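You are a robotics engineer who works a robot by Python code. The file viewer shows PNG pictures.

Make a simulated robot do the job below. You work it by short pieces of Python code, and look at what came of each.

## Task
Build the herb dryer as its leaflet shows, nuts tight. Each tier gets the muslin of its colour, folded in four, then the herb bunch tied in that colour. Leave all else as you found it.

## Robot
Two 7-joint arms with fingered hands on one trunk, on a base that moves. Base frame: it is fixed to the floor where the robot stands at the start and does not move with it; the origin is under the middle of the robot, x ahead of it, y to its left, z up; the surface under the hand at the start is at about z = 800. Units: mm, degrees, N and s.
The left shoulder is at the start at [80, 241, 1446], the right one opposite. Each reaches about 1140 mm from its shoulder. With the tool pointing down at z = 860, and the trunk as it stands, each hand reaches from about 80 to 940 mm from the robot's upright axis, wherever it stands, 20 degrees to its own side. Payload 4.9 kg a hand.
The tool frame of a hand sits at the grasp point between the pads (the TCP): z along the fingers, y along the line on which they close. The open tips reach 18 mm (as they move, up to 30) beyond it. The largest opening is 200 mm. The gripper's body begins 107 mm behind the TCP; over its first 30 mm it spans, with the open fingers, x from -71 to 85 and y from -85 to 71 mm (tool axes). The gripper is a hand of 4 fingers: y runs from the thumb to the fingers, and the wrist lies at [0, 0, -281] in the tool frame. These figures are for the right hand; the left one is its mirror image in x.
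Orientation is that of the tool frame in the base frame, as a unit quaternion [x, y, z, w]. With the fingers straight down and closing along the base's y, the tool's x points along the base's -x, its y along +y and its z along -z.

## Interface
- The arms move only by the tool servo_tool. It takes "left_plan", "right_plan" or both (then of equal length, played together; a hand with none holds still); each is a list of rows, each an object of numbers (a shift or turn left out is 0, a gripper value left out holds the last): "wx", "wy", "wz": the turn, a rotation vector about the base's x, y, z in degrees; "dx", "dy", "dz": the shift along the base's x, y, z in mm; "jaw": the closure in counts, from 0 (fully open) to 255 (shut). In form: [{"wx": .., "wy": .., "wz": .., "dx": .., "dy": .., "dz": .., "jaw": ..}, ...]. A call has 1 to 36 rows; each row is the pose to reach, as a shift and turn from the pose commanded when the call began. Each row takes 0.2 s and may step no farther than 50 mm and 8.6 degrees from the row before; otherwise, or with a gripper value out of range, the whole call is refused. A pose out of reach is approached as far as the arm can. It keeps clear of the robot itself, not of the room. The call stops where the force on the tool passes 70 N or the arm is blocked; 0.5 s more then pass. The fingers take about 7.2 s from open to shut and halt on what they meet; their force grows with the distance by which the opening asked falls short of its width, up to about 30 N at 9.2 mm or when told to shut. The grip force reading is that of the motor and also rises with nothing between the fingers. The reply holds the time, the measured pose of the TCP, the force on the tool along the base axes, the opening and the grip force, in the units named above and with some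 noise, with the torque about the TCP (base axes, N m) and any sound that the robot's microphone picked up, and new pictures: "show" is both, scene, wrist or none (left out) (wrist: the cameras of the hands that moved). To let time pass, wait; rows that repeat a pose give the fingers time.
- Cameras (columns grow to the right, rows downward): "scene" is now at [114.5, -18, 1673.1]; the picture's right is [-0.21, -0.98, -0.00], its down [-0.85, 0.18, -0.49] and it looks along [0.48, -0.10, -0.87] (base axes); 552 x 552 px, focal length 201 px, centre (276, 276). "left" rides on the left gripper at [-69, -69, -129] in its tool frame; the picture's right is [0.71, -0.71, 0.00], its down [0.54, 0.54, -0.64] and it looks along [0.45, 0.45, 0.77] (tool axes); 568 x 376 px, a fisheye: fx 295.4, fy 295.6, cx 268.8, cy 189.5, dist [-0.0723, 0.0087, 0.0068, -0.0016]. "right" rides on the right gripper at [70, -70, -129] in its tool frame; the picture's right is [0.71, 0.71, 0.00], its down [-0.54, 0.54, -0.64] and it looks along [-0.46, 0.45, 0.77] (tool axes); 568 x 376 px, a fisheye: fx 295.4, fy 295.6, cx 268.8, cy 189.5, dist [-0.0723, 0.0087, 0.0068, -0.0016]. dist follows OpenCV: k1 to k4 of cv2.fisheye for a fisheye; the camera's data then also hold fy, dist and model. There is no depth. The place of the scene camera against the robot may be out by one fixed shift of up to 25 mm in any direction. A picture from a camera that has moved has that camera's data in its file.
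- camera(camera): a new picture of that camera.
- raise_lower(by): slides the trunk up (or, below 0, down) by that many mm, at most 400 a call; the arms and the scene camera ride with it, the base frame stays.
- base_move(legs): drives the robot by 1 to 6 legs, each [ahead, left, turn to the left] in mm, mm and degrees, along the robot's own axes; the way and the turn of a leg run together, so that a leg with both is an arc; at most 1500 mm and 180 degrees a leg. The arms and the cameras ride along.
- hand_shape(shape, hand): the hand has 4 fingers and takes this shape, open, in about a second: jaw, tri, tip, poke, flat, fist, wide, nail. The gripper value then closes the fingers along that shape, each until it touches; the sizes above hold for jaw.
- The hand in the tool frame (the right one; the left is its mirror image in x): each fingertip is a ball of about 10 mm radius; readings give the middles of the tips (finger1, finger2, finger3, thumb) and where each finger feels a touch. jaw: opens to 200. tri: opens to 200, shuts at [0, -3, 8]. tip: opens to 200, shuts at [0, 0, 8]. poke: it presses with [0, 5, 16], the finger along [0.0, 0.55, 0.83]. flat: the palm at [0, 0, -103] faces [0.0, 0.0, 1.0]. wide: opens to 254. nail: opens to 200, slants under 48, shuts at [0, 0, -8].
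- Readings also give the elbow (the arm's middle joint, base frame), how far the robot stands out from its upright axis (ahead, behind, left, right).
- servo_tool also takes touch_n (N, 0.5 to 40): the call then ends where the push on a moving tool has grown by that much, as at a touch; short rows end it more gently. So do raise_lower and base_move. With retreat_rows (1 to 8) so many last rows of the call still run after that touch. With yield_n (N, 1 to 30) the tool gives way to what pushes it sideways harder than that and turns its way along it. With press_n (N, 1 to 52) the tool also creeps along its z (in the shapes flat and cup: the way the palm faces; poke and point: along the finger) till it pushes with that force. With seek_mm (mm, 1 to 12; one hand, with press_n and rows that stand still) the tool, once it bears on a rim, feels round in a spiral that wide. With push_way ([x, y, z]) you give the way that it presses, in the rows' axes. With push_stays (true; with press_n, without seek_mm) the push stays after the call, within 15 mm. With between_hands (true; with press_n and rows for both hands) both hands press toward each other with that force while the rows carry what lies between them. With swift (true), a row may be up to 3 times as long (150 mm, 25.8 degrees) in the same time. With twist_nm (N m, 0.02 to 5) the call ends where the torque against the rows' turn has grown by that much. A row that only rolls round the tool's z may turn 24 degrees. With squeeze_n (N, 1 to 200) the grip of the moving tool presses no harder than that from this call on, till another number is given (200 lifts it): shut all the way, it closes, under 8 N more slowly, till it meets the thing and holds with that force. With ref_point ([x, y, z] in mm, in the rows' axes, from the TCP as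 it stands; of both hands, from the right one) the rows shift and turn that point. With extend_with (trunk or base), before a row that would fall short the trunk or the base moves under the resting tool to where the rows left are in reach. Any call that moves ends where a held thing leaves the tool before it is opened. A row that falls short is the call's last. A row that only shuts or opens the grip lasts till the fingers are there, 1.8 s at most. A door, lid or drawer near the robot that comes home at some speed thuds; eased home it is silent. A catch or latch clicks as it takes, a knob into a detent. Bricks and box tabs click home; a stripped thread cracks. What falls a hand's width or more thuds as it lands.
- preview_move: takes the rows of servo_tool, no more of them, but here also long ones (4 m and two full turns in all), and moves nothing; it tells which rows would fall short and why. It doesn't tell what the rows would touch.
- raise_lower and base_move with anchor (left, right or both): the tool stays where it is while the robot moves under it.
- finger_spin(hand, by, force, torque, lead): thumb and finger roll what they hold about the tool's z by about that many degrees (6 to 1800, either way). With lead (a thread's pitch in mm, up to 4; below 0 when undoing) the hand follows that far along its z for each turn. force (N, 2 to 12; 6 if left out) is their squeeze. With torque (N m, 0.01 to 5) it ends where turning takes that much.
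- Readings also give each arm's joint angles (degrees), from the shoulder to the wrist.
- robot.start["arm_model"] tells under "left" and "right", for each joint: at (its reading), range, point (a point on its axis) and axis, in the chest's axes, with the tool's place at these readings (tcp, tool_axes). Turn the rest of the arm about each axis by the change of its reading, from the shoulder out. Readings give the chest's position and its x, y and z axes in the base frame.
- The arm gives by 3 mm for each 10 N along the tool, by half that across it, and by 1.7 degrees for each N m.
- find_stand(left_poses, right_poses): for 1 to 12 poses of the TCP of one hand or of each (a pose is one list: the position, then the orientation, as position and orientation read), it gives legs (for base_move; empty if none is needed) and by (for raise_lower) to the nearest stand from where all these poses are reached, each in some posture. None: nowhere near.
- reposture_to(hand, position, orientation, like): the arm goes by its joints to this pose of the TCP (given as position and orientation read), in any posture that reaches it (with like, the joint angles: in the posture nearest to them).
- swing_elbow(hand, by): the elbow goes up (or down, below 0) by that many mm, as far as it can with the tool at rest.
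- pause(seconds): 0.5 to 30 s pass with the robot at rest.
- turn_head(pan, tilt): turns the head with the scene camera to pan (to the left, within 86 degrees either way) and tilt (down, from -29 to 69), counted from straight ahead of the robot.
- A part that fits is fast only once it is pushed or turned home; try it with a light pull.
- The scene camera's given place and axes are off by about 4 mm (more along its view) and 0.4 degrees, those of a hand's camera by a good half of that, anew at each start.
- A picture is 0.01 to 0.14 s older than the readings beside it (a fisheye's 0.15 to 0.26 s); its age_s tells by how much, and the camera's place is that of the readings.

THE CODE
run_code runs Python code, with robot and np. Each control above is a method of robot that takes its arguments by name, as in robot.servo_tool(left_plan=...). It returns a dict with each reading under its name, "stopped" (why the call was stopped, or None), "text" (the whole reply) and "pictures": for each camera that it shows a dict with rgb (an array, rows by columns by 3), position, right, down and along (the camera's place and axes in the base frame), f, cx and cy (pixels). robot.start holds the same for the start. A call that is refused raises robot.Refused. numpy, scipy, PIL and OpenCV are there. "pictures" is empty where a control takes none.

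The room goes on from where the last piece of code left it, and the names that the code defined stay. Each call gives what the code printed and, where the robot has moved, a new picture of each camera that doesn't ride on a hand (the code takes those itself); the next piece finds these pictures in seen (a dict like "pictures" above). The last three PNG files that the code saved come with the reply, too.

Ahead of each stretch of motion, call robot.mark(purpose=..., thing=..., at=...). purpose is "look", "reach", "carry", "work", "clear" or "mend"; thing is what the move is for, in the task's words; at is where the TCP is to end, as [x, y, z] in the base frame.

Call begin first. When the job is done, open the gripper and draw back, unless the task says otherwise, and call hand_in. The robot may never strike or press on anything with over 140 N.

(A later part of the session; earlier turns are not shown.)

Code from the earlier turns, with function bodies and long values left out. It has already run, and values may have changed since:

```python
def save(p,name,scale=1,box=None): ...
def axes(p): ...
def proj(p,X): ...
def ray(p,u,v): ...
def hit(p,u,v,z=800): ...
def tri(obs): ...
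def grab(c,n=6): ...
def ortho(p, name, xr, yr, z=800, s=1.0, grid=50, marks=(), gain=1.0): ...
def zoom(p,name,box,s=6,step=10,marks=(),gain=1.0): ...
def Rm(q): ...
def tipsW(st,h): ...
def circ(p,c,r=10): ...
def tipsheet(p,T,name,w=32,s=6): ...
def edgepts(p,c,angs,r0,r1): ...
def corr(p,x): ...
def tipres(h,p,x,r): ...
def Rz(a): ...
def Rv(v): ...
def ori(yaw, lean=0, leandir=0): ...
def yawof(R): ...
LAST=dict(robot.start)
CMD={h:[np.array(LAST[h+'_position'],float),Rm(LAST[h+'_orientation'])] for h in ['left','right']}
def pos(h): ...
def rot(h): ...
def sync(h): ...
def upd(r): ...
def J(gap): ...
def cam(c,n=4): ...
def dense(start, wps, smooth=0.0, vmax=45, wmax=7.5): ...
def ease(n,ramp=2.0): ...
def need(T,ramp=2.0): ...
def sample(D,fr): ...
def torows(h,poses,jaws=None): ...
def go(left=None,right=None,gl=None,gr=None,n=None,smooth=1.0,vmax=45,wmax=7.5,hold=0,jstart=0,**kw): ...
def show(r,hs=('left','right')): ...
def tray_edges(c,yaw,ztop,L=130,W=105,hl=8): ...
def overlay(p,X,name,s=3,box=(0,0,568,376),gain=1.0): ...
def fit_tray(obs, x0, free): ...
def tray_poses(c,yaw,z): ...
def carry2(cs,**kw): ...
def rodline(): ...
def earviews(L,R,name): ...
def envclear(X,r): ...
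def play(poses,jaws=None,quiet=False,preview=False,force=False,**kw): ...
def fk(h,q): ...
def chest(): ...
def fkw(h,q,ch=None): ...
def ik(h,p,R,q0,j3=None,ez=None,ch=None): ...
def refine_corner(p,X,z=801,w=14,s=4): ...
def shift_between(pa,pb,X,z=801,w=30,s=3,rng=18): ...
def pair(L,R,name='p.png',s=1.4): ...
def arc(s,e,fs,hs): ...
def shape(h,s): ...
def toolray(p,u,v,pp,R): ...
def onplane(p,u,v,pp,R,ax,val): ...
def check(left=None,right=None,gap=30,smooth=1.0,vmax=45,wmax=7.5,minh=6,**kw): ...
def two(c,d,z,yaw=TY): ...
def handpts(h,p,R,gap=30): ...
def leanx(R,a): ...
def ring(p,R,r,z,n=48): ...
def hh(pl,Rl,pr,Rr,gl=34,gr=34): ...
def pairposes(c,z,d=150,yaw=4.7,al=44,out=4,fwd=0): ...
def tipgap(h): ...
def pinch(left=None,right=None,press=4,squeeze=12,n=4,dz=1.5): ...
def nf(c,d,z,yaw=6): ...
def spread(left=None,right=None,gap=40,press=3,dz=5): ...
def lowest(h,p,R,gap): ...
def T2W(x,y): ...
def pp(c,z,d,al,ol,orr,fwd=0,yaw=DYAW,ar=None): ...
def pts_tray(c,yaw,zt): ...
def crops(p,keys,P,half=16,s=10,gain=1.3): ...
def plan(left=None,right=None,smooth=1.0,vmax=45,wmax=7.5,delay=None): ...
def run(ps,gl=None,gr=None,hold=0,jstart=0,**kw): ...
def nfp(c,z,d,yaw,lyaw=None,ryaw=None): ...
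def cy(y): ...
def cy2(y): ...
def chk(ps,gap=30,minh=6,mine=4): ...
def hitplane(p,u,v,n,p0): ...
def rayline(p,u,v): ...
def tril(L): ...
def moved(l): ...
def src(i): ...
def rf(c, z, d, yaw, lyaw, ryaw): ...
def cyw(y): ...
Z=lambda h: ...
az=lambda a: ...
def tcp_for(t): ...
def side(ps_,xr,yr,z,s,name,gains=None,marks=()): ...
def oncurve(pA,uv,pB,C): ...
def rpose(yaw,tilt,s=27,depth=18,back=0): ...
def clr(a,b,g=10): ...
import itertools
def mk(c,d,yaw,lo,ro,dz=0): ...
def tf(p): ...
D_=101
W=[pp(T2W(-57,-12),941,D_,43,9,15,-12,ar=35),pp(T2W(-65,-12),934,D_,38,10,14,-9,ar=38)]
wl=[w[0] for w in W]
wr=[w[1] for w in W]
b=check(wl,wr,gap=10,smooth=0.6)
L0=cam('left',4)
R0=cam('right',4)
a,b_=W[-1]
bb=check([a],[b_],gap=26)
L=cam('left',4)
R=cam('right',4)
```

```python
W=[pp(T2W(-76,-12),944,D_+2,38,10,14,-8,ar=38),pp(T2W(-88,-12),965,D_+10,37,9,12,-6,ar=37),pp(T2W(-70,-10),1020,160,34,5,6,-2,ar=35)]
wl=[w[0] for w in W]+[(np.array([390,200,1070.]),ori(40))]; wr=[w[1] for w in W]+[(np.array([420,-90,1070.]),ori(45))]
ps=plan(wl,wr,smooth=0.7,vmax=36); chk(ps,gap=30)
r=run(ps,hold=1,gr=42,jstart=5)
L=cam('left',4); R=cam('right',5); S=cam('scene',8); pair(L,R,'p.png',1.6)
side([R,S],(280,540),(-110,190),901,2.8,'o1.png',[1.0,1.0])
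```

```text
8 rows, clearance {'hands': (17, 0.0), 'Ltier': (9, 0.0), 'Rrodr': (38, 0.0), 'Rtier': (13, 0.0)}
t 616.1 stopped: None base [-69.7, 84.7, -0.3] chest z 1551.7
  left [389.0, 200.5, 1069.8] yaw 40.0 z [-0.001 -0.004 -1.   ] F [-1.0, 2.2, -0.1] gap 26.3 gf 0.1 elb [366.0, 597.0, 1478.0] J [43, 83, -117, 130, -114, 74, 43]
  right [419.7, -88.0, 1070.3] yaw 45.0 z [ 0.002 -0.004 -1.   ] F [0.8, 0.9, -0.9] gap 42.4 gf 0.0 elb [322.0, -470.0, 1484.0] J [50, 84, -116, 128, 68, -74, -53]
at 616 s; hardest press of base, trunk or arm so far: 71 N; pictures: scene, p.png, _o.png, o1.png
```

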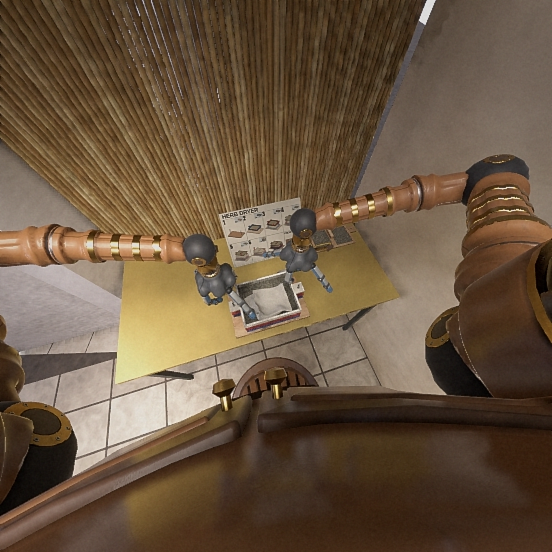

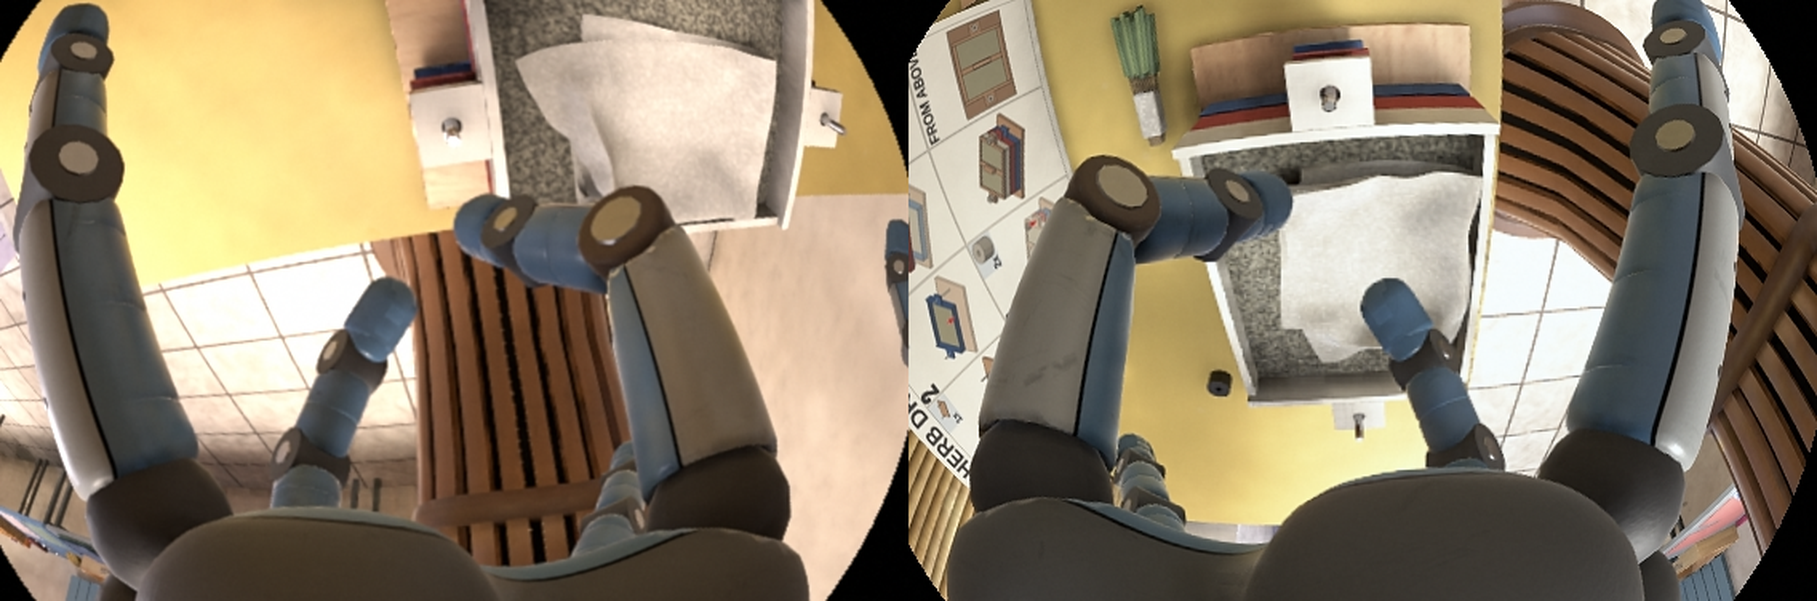

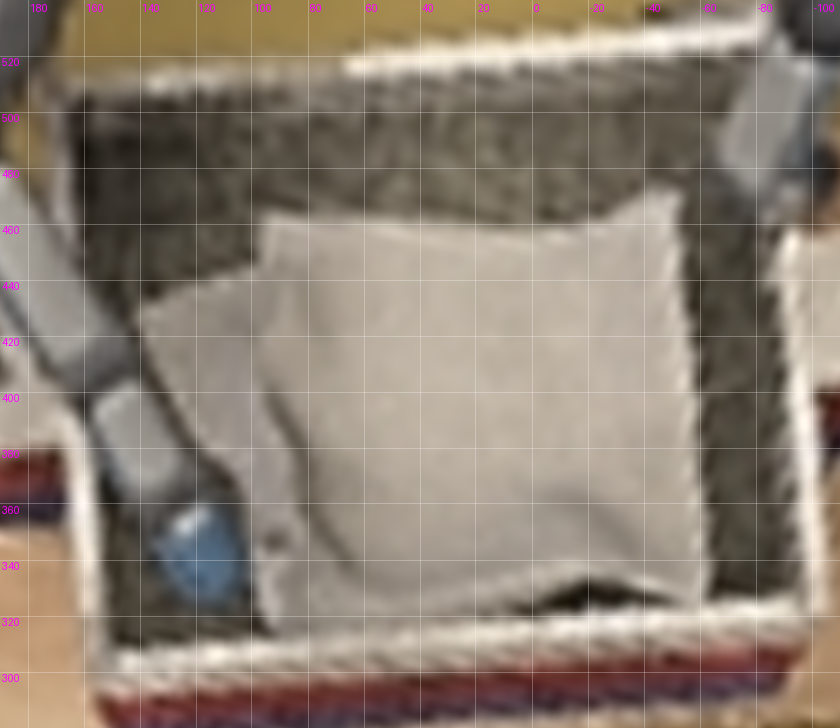

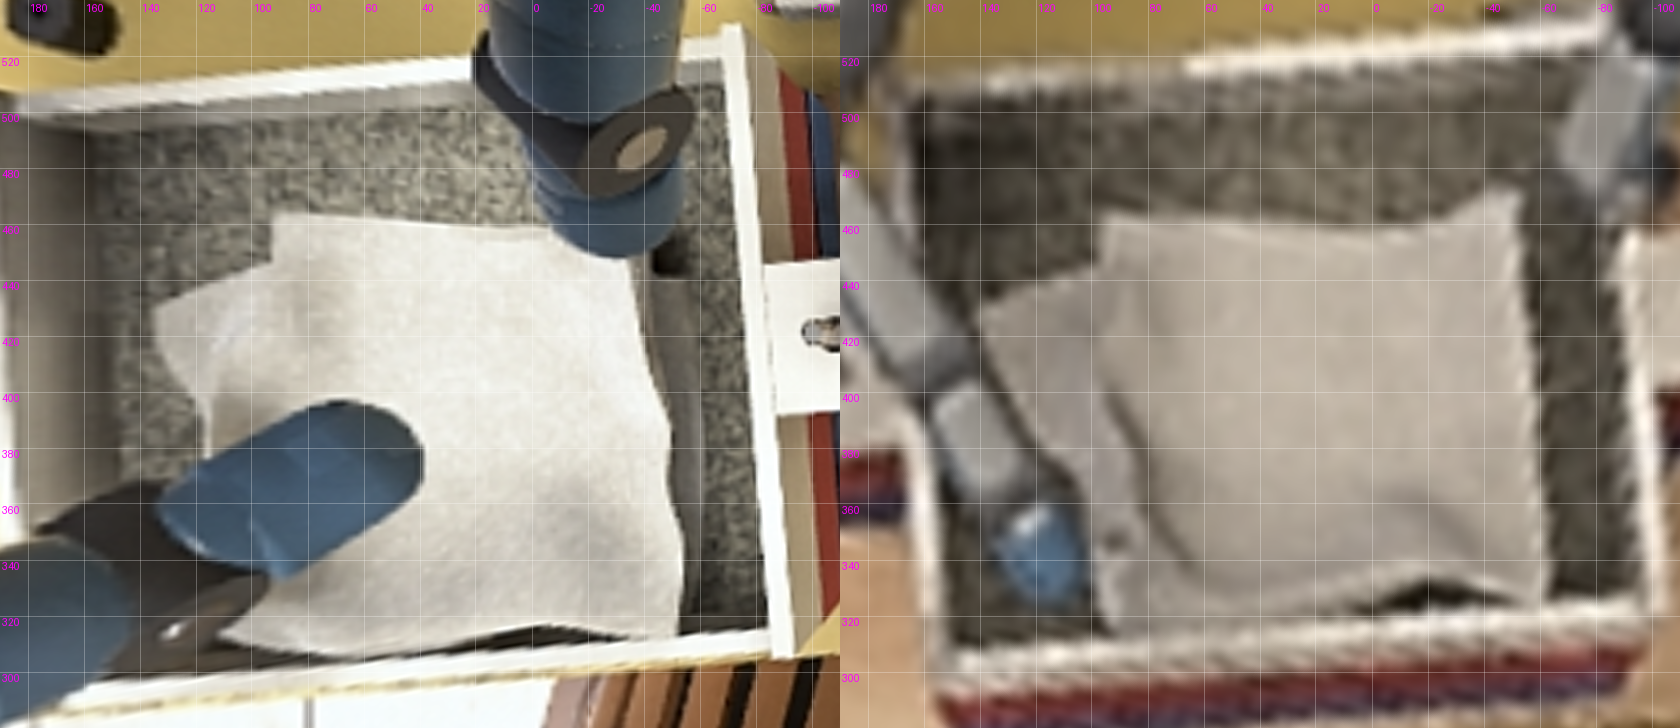

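```python
L=cam('left',8); zoom(L,'z1.png',(300,0,510,150),5.5,10,gain=1.0)
robot.mark(purpose='work',thing='white muslin',at=[441,24,919])
wr=[((418,-15,1040),ori(15)),((416,18,970),ori(4)),((416,20,927),ori(4))]
wl=[((400,300,1070),ori(40))]
ps=plan(wl,wr,smooth=0.8); chk(ps,gap={'left':26,'right':66})
chk({'right':[(np.array([416,20,917.]),ori(4)),(np.array([416,20,917.]),ori(4)),(np.array([441,22,917.]),ori(4))]},gap=66)
r=run(ps,gr=66,quiet=True)
r=go(right=[(CMD['right'][0]-[0,0,5],None)],n=4,press_n=4,quiet=True); print(pos('right'),LAST['right_ft_force'])
r=go(right=[(CMD['right'][0]+[25,2,0],None)],n=5,hold=1,press_n=4)
L=cam('left',4); R=cam('right',4); pair(L,R,'p.png',1.6)
```

```text
9 rows, clearance {'hands': (146, 9.0), 'Rtier': (31, 9.0)}
3 rows, clearance {'hands': (59, 3.0), 'Rtier': (6, 3.0)}
[416.   21.1 916.5] [0.9, 0.1, -0.3]
t 621.9 stopped: None base [-69.7, 84.7, -0.3] chest z 1552.4
  right [440.9, 23.4, 915.2] yaw 4.1 z [ 0.    -0.002 -1.   ] F [-1.4, 0.7, 3.4] gap 66.4 gf 0.1 elb [344.0, -359.0, 1332.0] J [36, 63, -118, 106, 55, -74, -13]
at 622 s; hardest press of base, trunk or arm so far: 71 N; pictures: scene, z1.png, p.png
```

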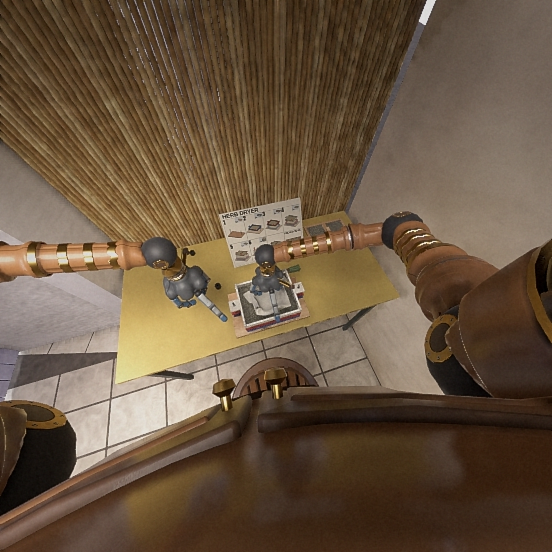

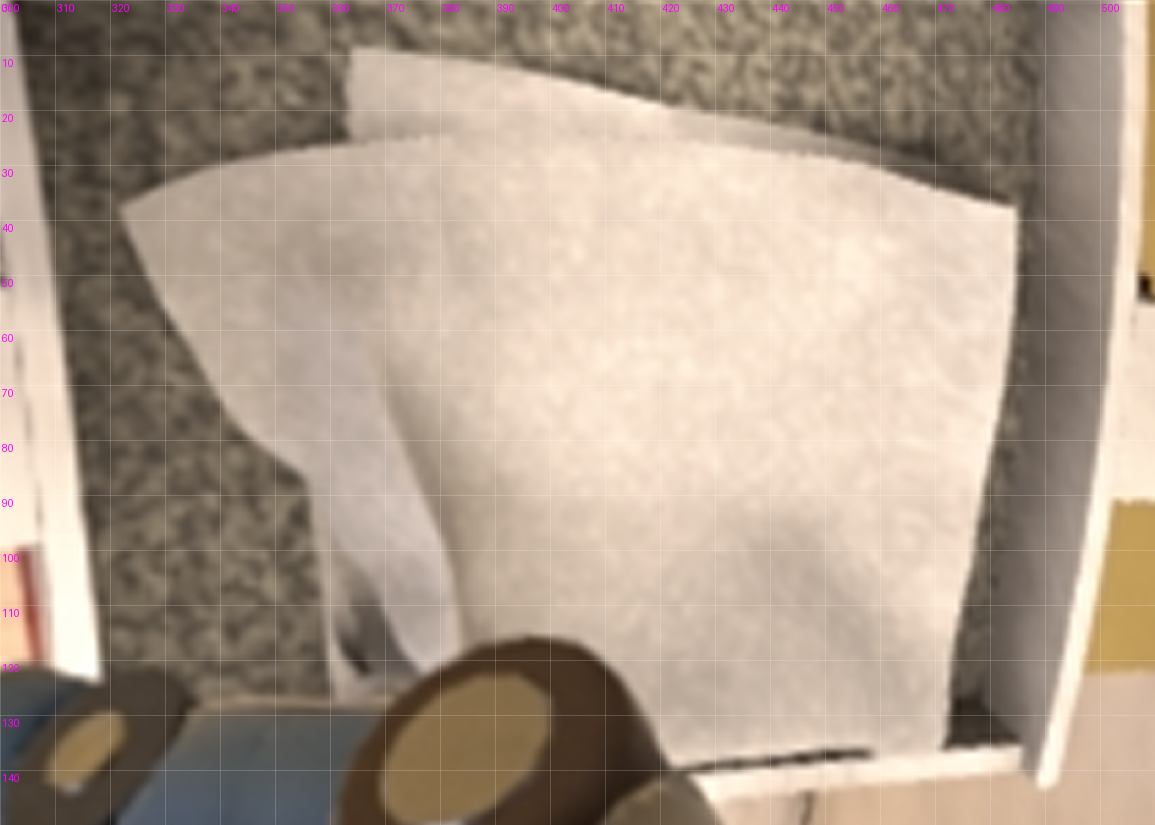

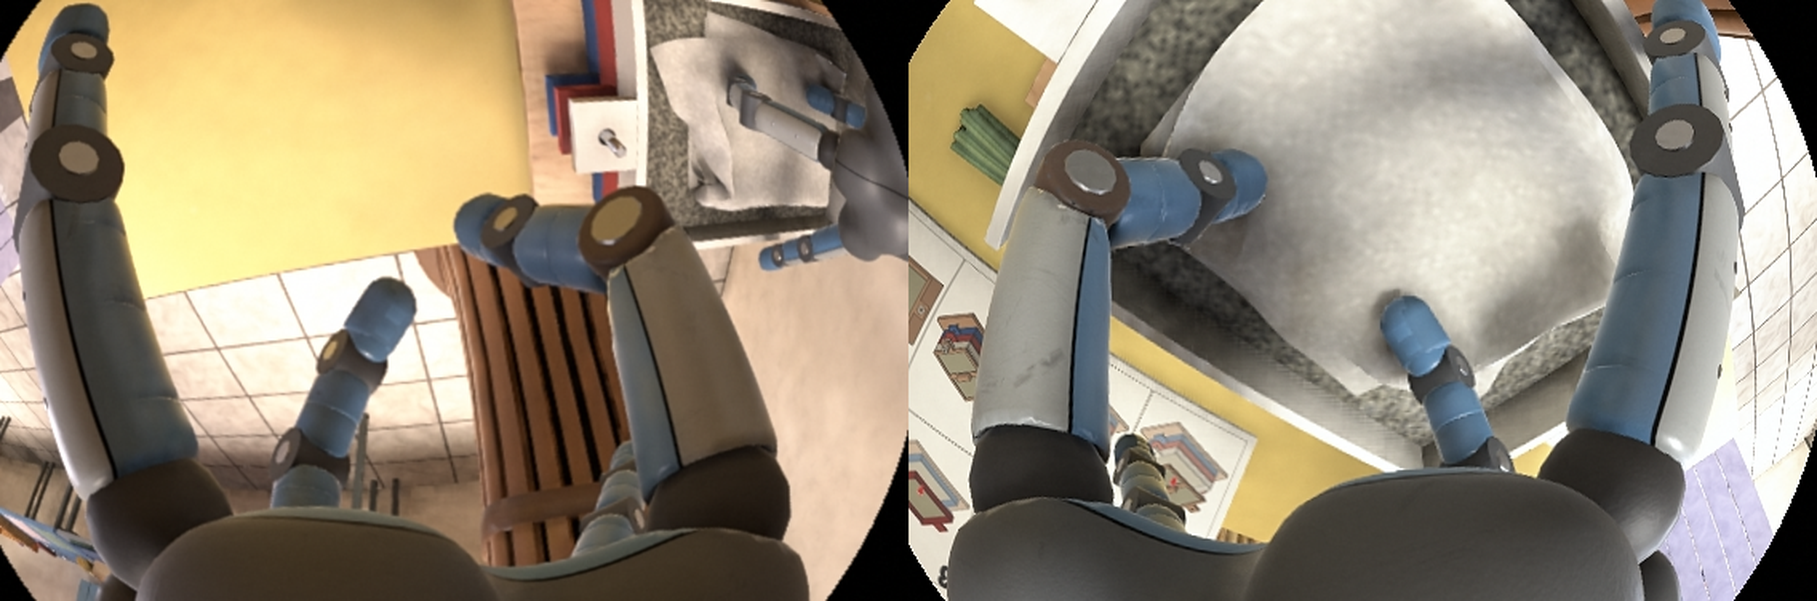

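```python
sync('right')
robot.mark(purpose='work',thing='white muslin',at=[447,80,950])
wr=[(CMD['right'][0]+[0,0,28],None),(np.array([445,70,965.]),ori(0,10,-90))]
ps=plan(None,wr,smooth=0.6,vmax=28); chk(ps,gap={'left':26,'right':66})
r=run(ps,hold=1)
L=cam('left',6); R=cam('right',6); S=cam('scene',8); pair(L,R,'p.png',1.6)
side([L,R],(300,530),(-100,180),899,3,'o1.png',[1.1,1.0])
```

```text
4 rows, clearance {'hands': (70, 4.0), 'Rtier': (5, 0.0)}
t 623.5 stopped: None base [-69.7, 84.7, -0.3] chest z 1552.4
  right [444.7, 69.3, 963.6] yaw -0.1 z [-0.    -0.173 -0.985] F [1.0, 1.0, 0.0] gap 65.3 gf 0.0 elb [388.0, -281.0, 1346.0] J [24, 64, -110, 104, 59, -88, -2]
at 623 s; hardest press of base, trunk or arm so far: 71 N; pictures: scene, p.png, _o.png, o1.png
```

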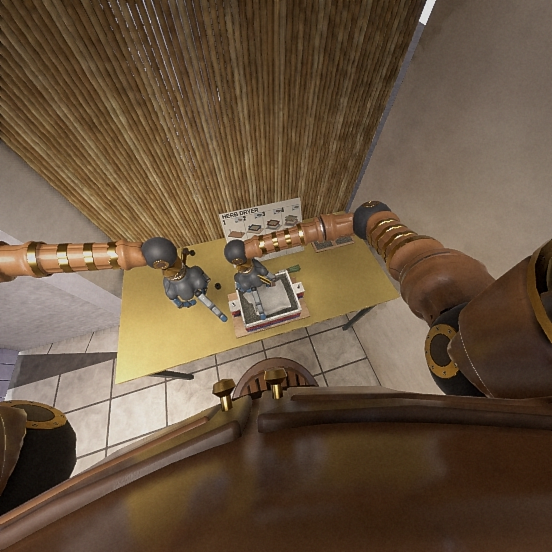

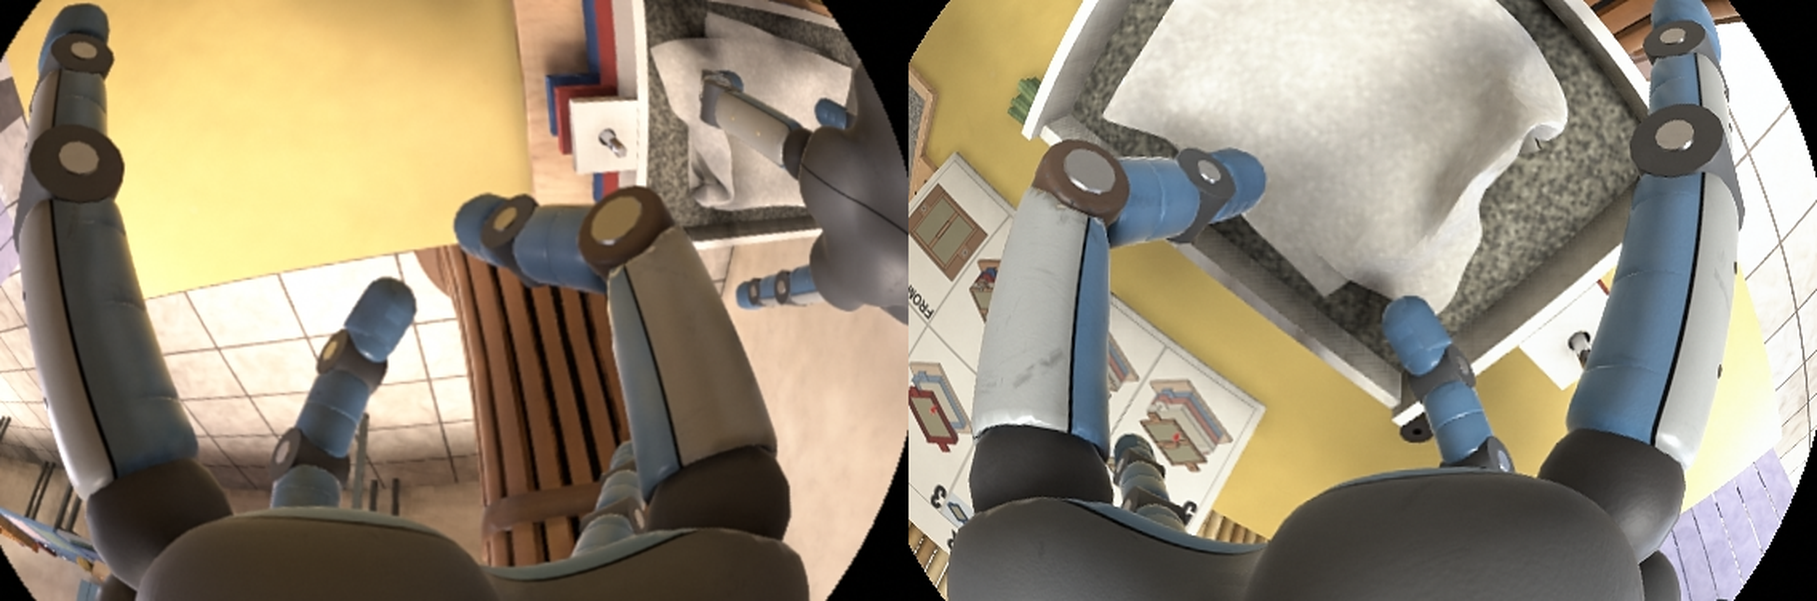

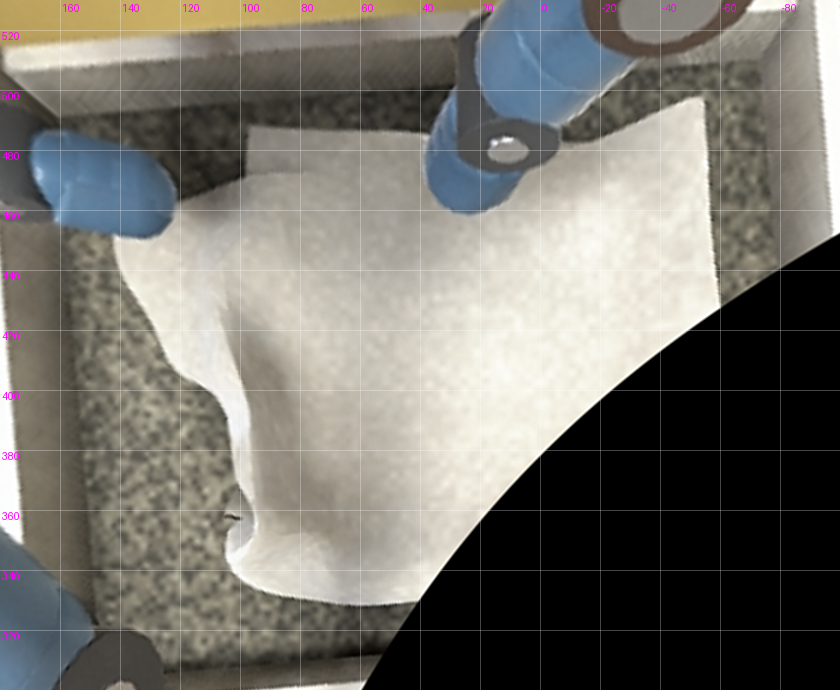

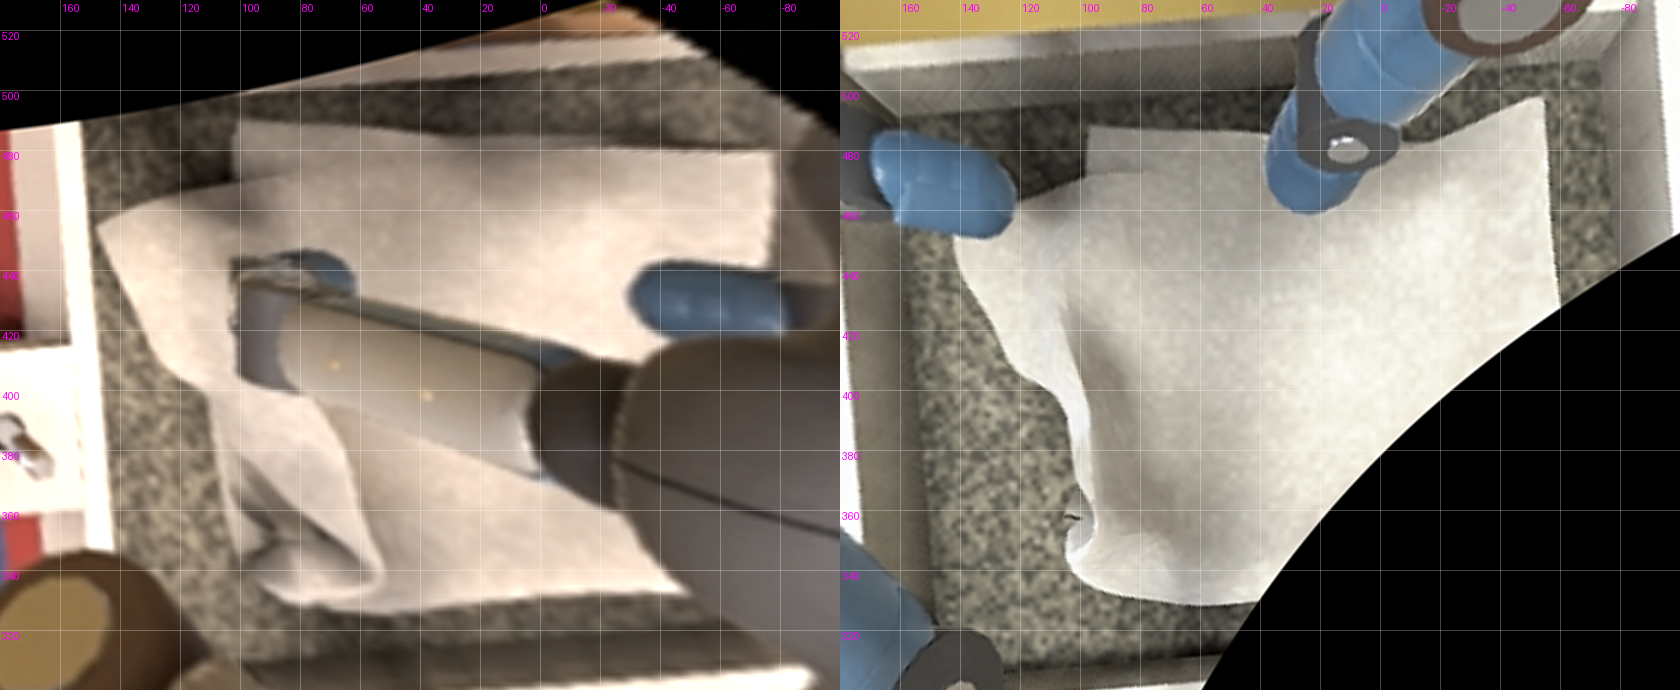

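```python
Rt=ori(0,13,-90); tip=Rt@np.array([0,43,8.]); print(tip)
tc=lambda t: np.array(t,float)-tip
wr=[(tc([446,126,930]),Rt),(tc([446,128,912]),Rt)]
ps=plan(None,wr,smooth=0.5,vmax=18); chk(ps,gap={'left':26,'right':66})
chk({'right':[(tc([446,128,907]),Rt),(tc([446,128,907]),Rt),(tc([463,102,909]),Rt)]},gap=66)
r=run(ps,quiet=True)
r=go(right=[(CMD['right'][0]-[0,0,3],None)],n=4,press_n=3,quiet=True); print(tipsW(LAST,'right').round(1),LAST['right_ft_force'])
r=go(right=[(CMD['right'][0]+[16,-26,0],None)],n=6,hold=1,press_n=3); print(tipsW(LAST,'right').round(1))
L=cam('left',6); R=cam('right',6)
side([L,R],(300,530),(-100,180),899,3,'o1.png',[1.1,1.0])
```

```text
[ 1.77677614e-16  4.00983044e+01 -1.74678559e+01]
4 rows, clearance {'hands': (35, 4.0), 'Rtier': (6, 4.0)}
3 rows, clearance {'hands': (36, 2.0), 'Rtier': (4, 2.0)}
[[299.7  89.8 934.4]
 [446.6 125.  905.7]
 [592.3  88.9 934.6]
 [445.4  43.2 922.4]] [0.2, -4.3, 3.4]
t 627.7 stopped: None base [-69.7, 84.7, -0.3] chest z 1551.8
  right [461.7, 61.6, 924.1] yaw -0.2 z [-0.    -0.221 -0.975] F [0.8, 0.9, -1.0] gap 66.3 gf 0.2 elb [387.0, -264.0, 1334.0] J [21, 63, -112, 97, 58, -87, -5]
[[315.5  65.1 936.6]
 [462.5 103.2 905.4]
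 [608.1  64.2 936.8]
 [461.2  18.4 924.9]]
at 628 s; hardest press of base, trunk or arm so far: 71 N; pictures: scene, _o.png, o1.png
```

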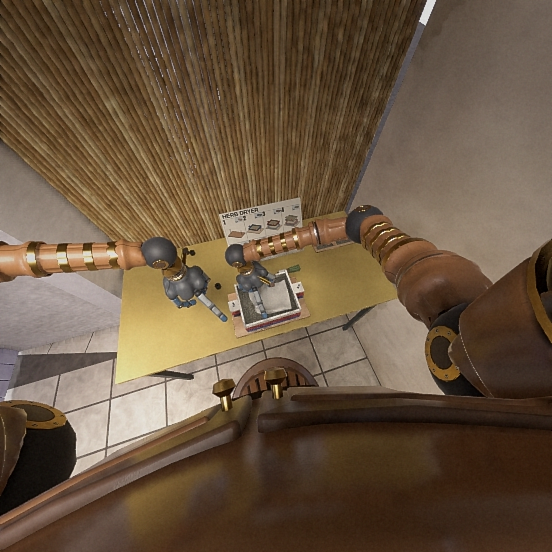

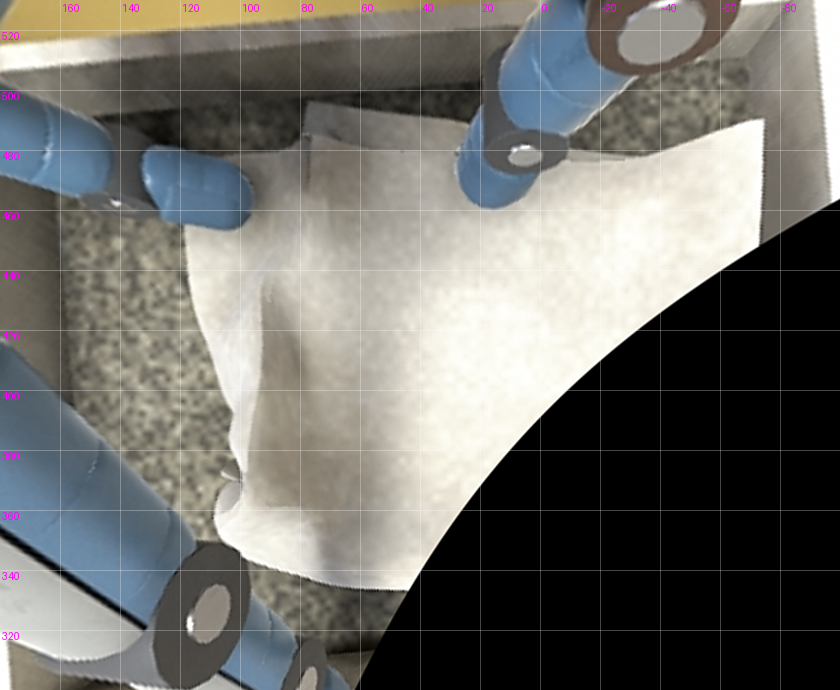

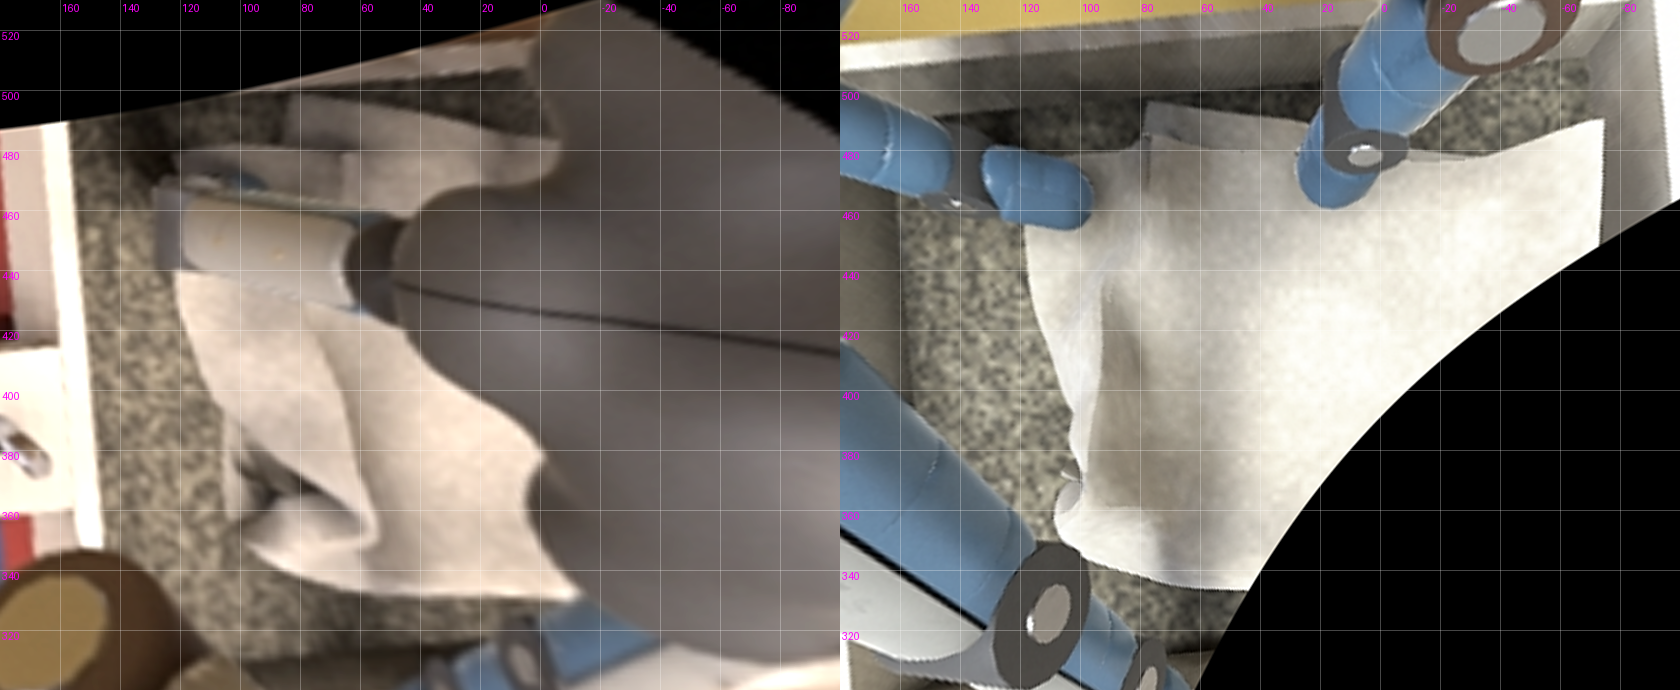

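```python
sync('right'); t0=tipsW(LAST,'right')[1].copy()
Rt=ori(0,4.5,-90); p_=t0-Rt@np.array([0,43,8.]); print(p_, clr((pos('left'),rot('left')),(p_,Rt),66))
r=go(right=[(p_+[0,0,0.5],Rt)],n=4,press_n=5,quiet=True); print(tipsW(LAST,'right').round(1),LAST['right_ft_force'])
r=go(right=[(CMD['right'][0]+[0,-11,0],None)],gr=44,n=4,hold=1,press_n=5); print(tipsW(LAST,'right').round(1))
L=cam('left',6); R=cam('right',6)
side([L,R],(300,530),(-100,180),899,3,'o1.png',[1.1,1.0])
```

```text
[462.47361932  60.94903116 916.71320734] (np.float64(106.4126237912904), np.float64(5.49923595616786))
[[316.5  60.7 929.8]
 [462.7  99.9 906.5]
 [609.1  61.5 929.2]
 [462.5  16.9 911.5]] [0.3, -0.2, 2.5]
t 630.6 stopped: None base [-69.7, 84.8, -0.3] chest z 1551.9
  right [462.4, 49.7, 915.0] yaw 0.0 z [-0.002 -0.084 -0.996] F [2.3, 0.9, 2.5] gap 44.5 gf 0.1 elb [364.0, -311.0, 1325.0] J [29, 62, -113, 100, 56, -80, -8]
[[318.2  51.1 925.7]
 [462.9  78.6 905.6]
 [605.8  50.4 925.1]
 [462.8  16.1 909.9]]
at 631 s; hardest press of base, trunk or arm so far: 71 N; pictures: scene, _o.png, o1.png
```

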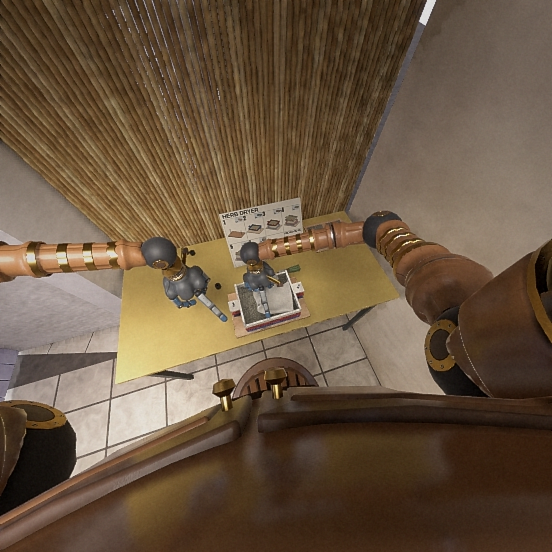

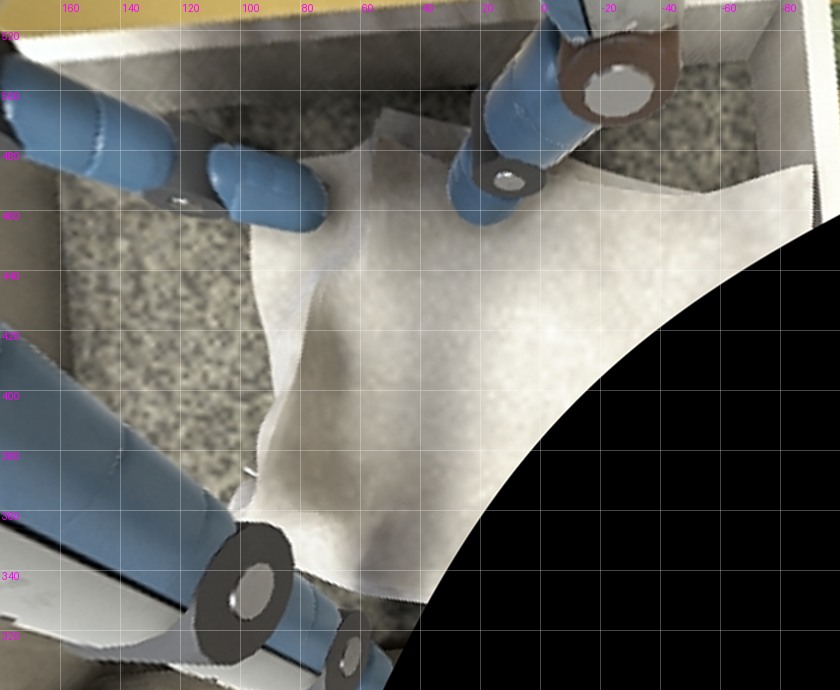

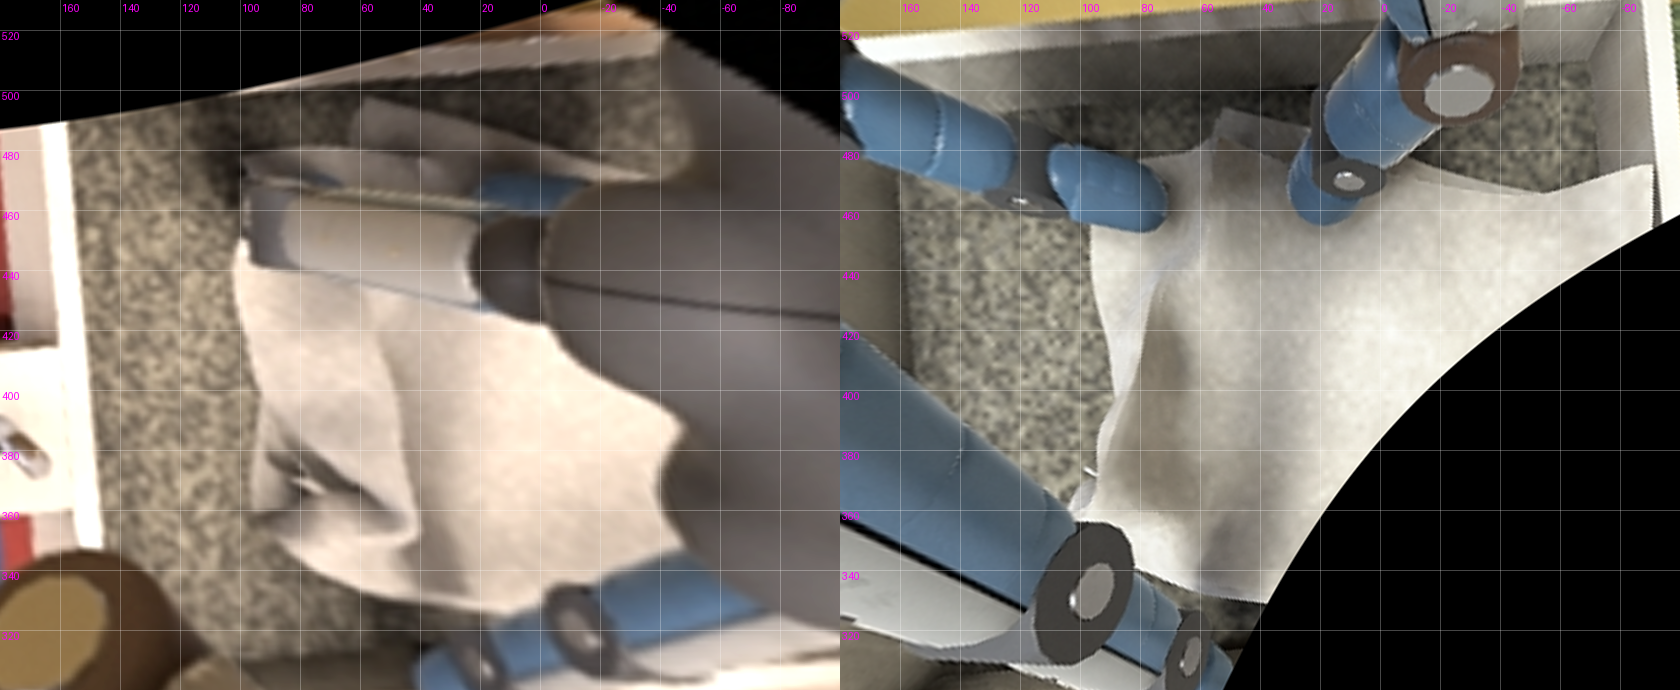

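```python
robot.mark(purpose='mend',thing='white muslin',at=[424,36,916])
sync('right')
wr=[(CMD['right'][0]+[0,0,26],None),(np.array([432,14,950.]),ori(-8)),(np.array([425,6,924.]),ori(-10))]
ps=plan(None,wr,smooth=0.4,vmax=20); chk(ps,gap={'left':26,'right':56})
r=run(ps,gr=56,jstart=2,quiet=True)
R0=cam('right',4); L0=cam('left',4)
r=go(right=[(CMD['right'][0]-[0,0,6],None)],n=4,press_n=5,quiet=True); print(tipsW(LAST,'right').round(1),LAST['right_ft_force'])
r=go(right=[(CMD['right'][0]+[-2,30,0],ori(6))],n=7,hold=1,press_n=5); print(tipsW(LAST,'right').round(1))
L=cam('left',6); R=cam('right',6)
side([L0,L],(300,530),(-100,180),899,3,'o1.png',[1.1,1.1]); side([R0,R],(300,530),(-100,180),899,3,'o2.png')
```

```text
7 rows, clearance {'hands': (114, 1.0), 'Rtier': (4, 0.0)}
[[282.9  31.1 923.8]
 [432.2  41.9 905.8]
 [566.8 -19.3 925.6]
 [418.4 -32.1 906.2]] [0.5, -0.6, 9.4]
t 635.5 stopped: None base [-69.7, 84.8, -0.3] chest z 1550.8
  right [423.2, 35.2, 914.8] yaw 6.1 z [-0.004  0.004 -1.   ] F [-0.2, -0.6, 3.2] gap 56.3 gf 0.1 elb [342.0, -354.0, 1323.0] J [36, 62, -118, 108, 54, -76, -13]
[[279.8  20.4 925.8]
 [417.6  73.9 906.8]
 [566.5  50.5 924.8]
 [427.6  -1.2 906.4]]
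at 636 s; hardest press of base, trunk or arm so far: 71 N; pictures: scene, o1.png, _o.png, o2.png
```

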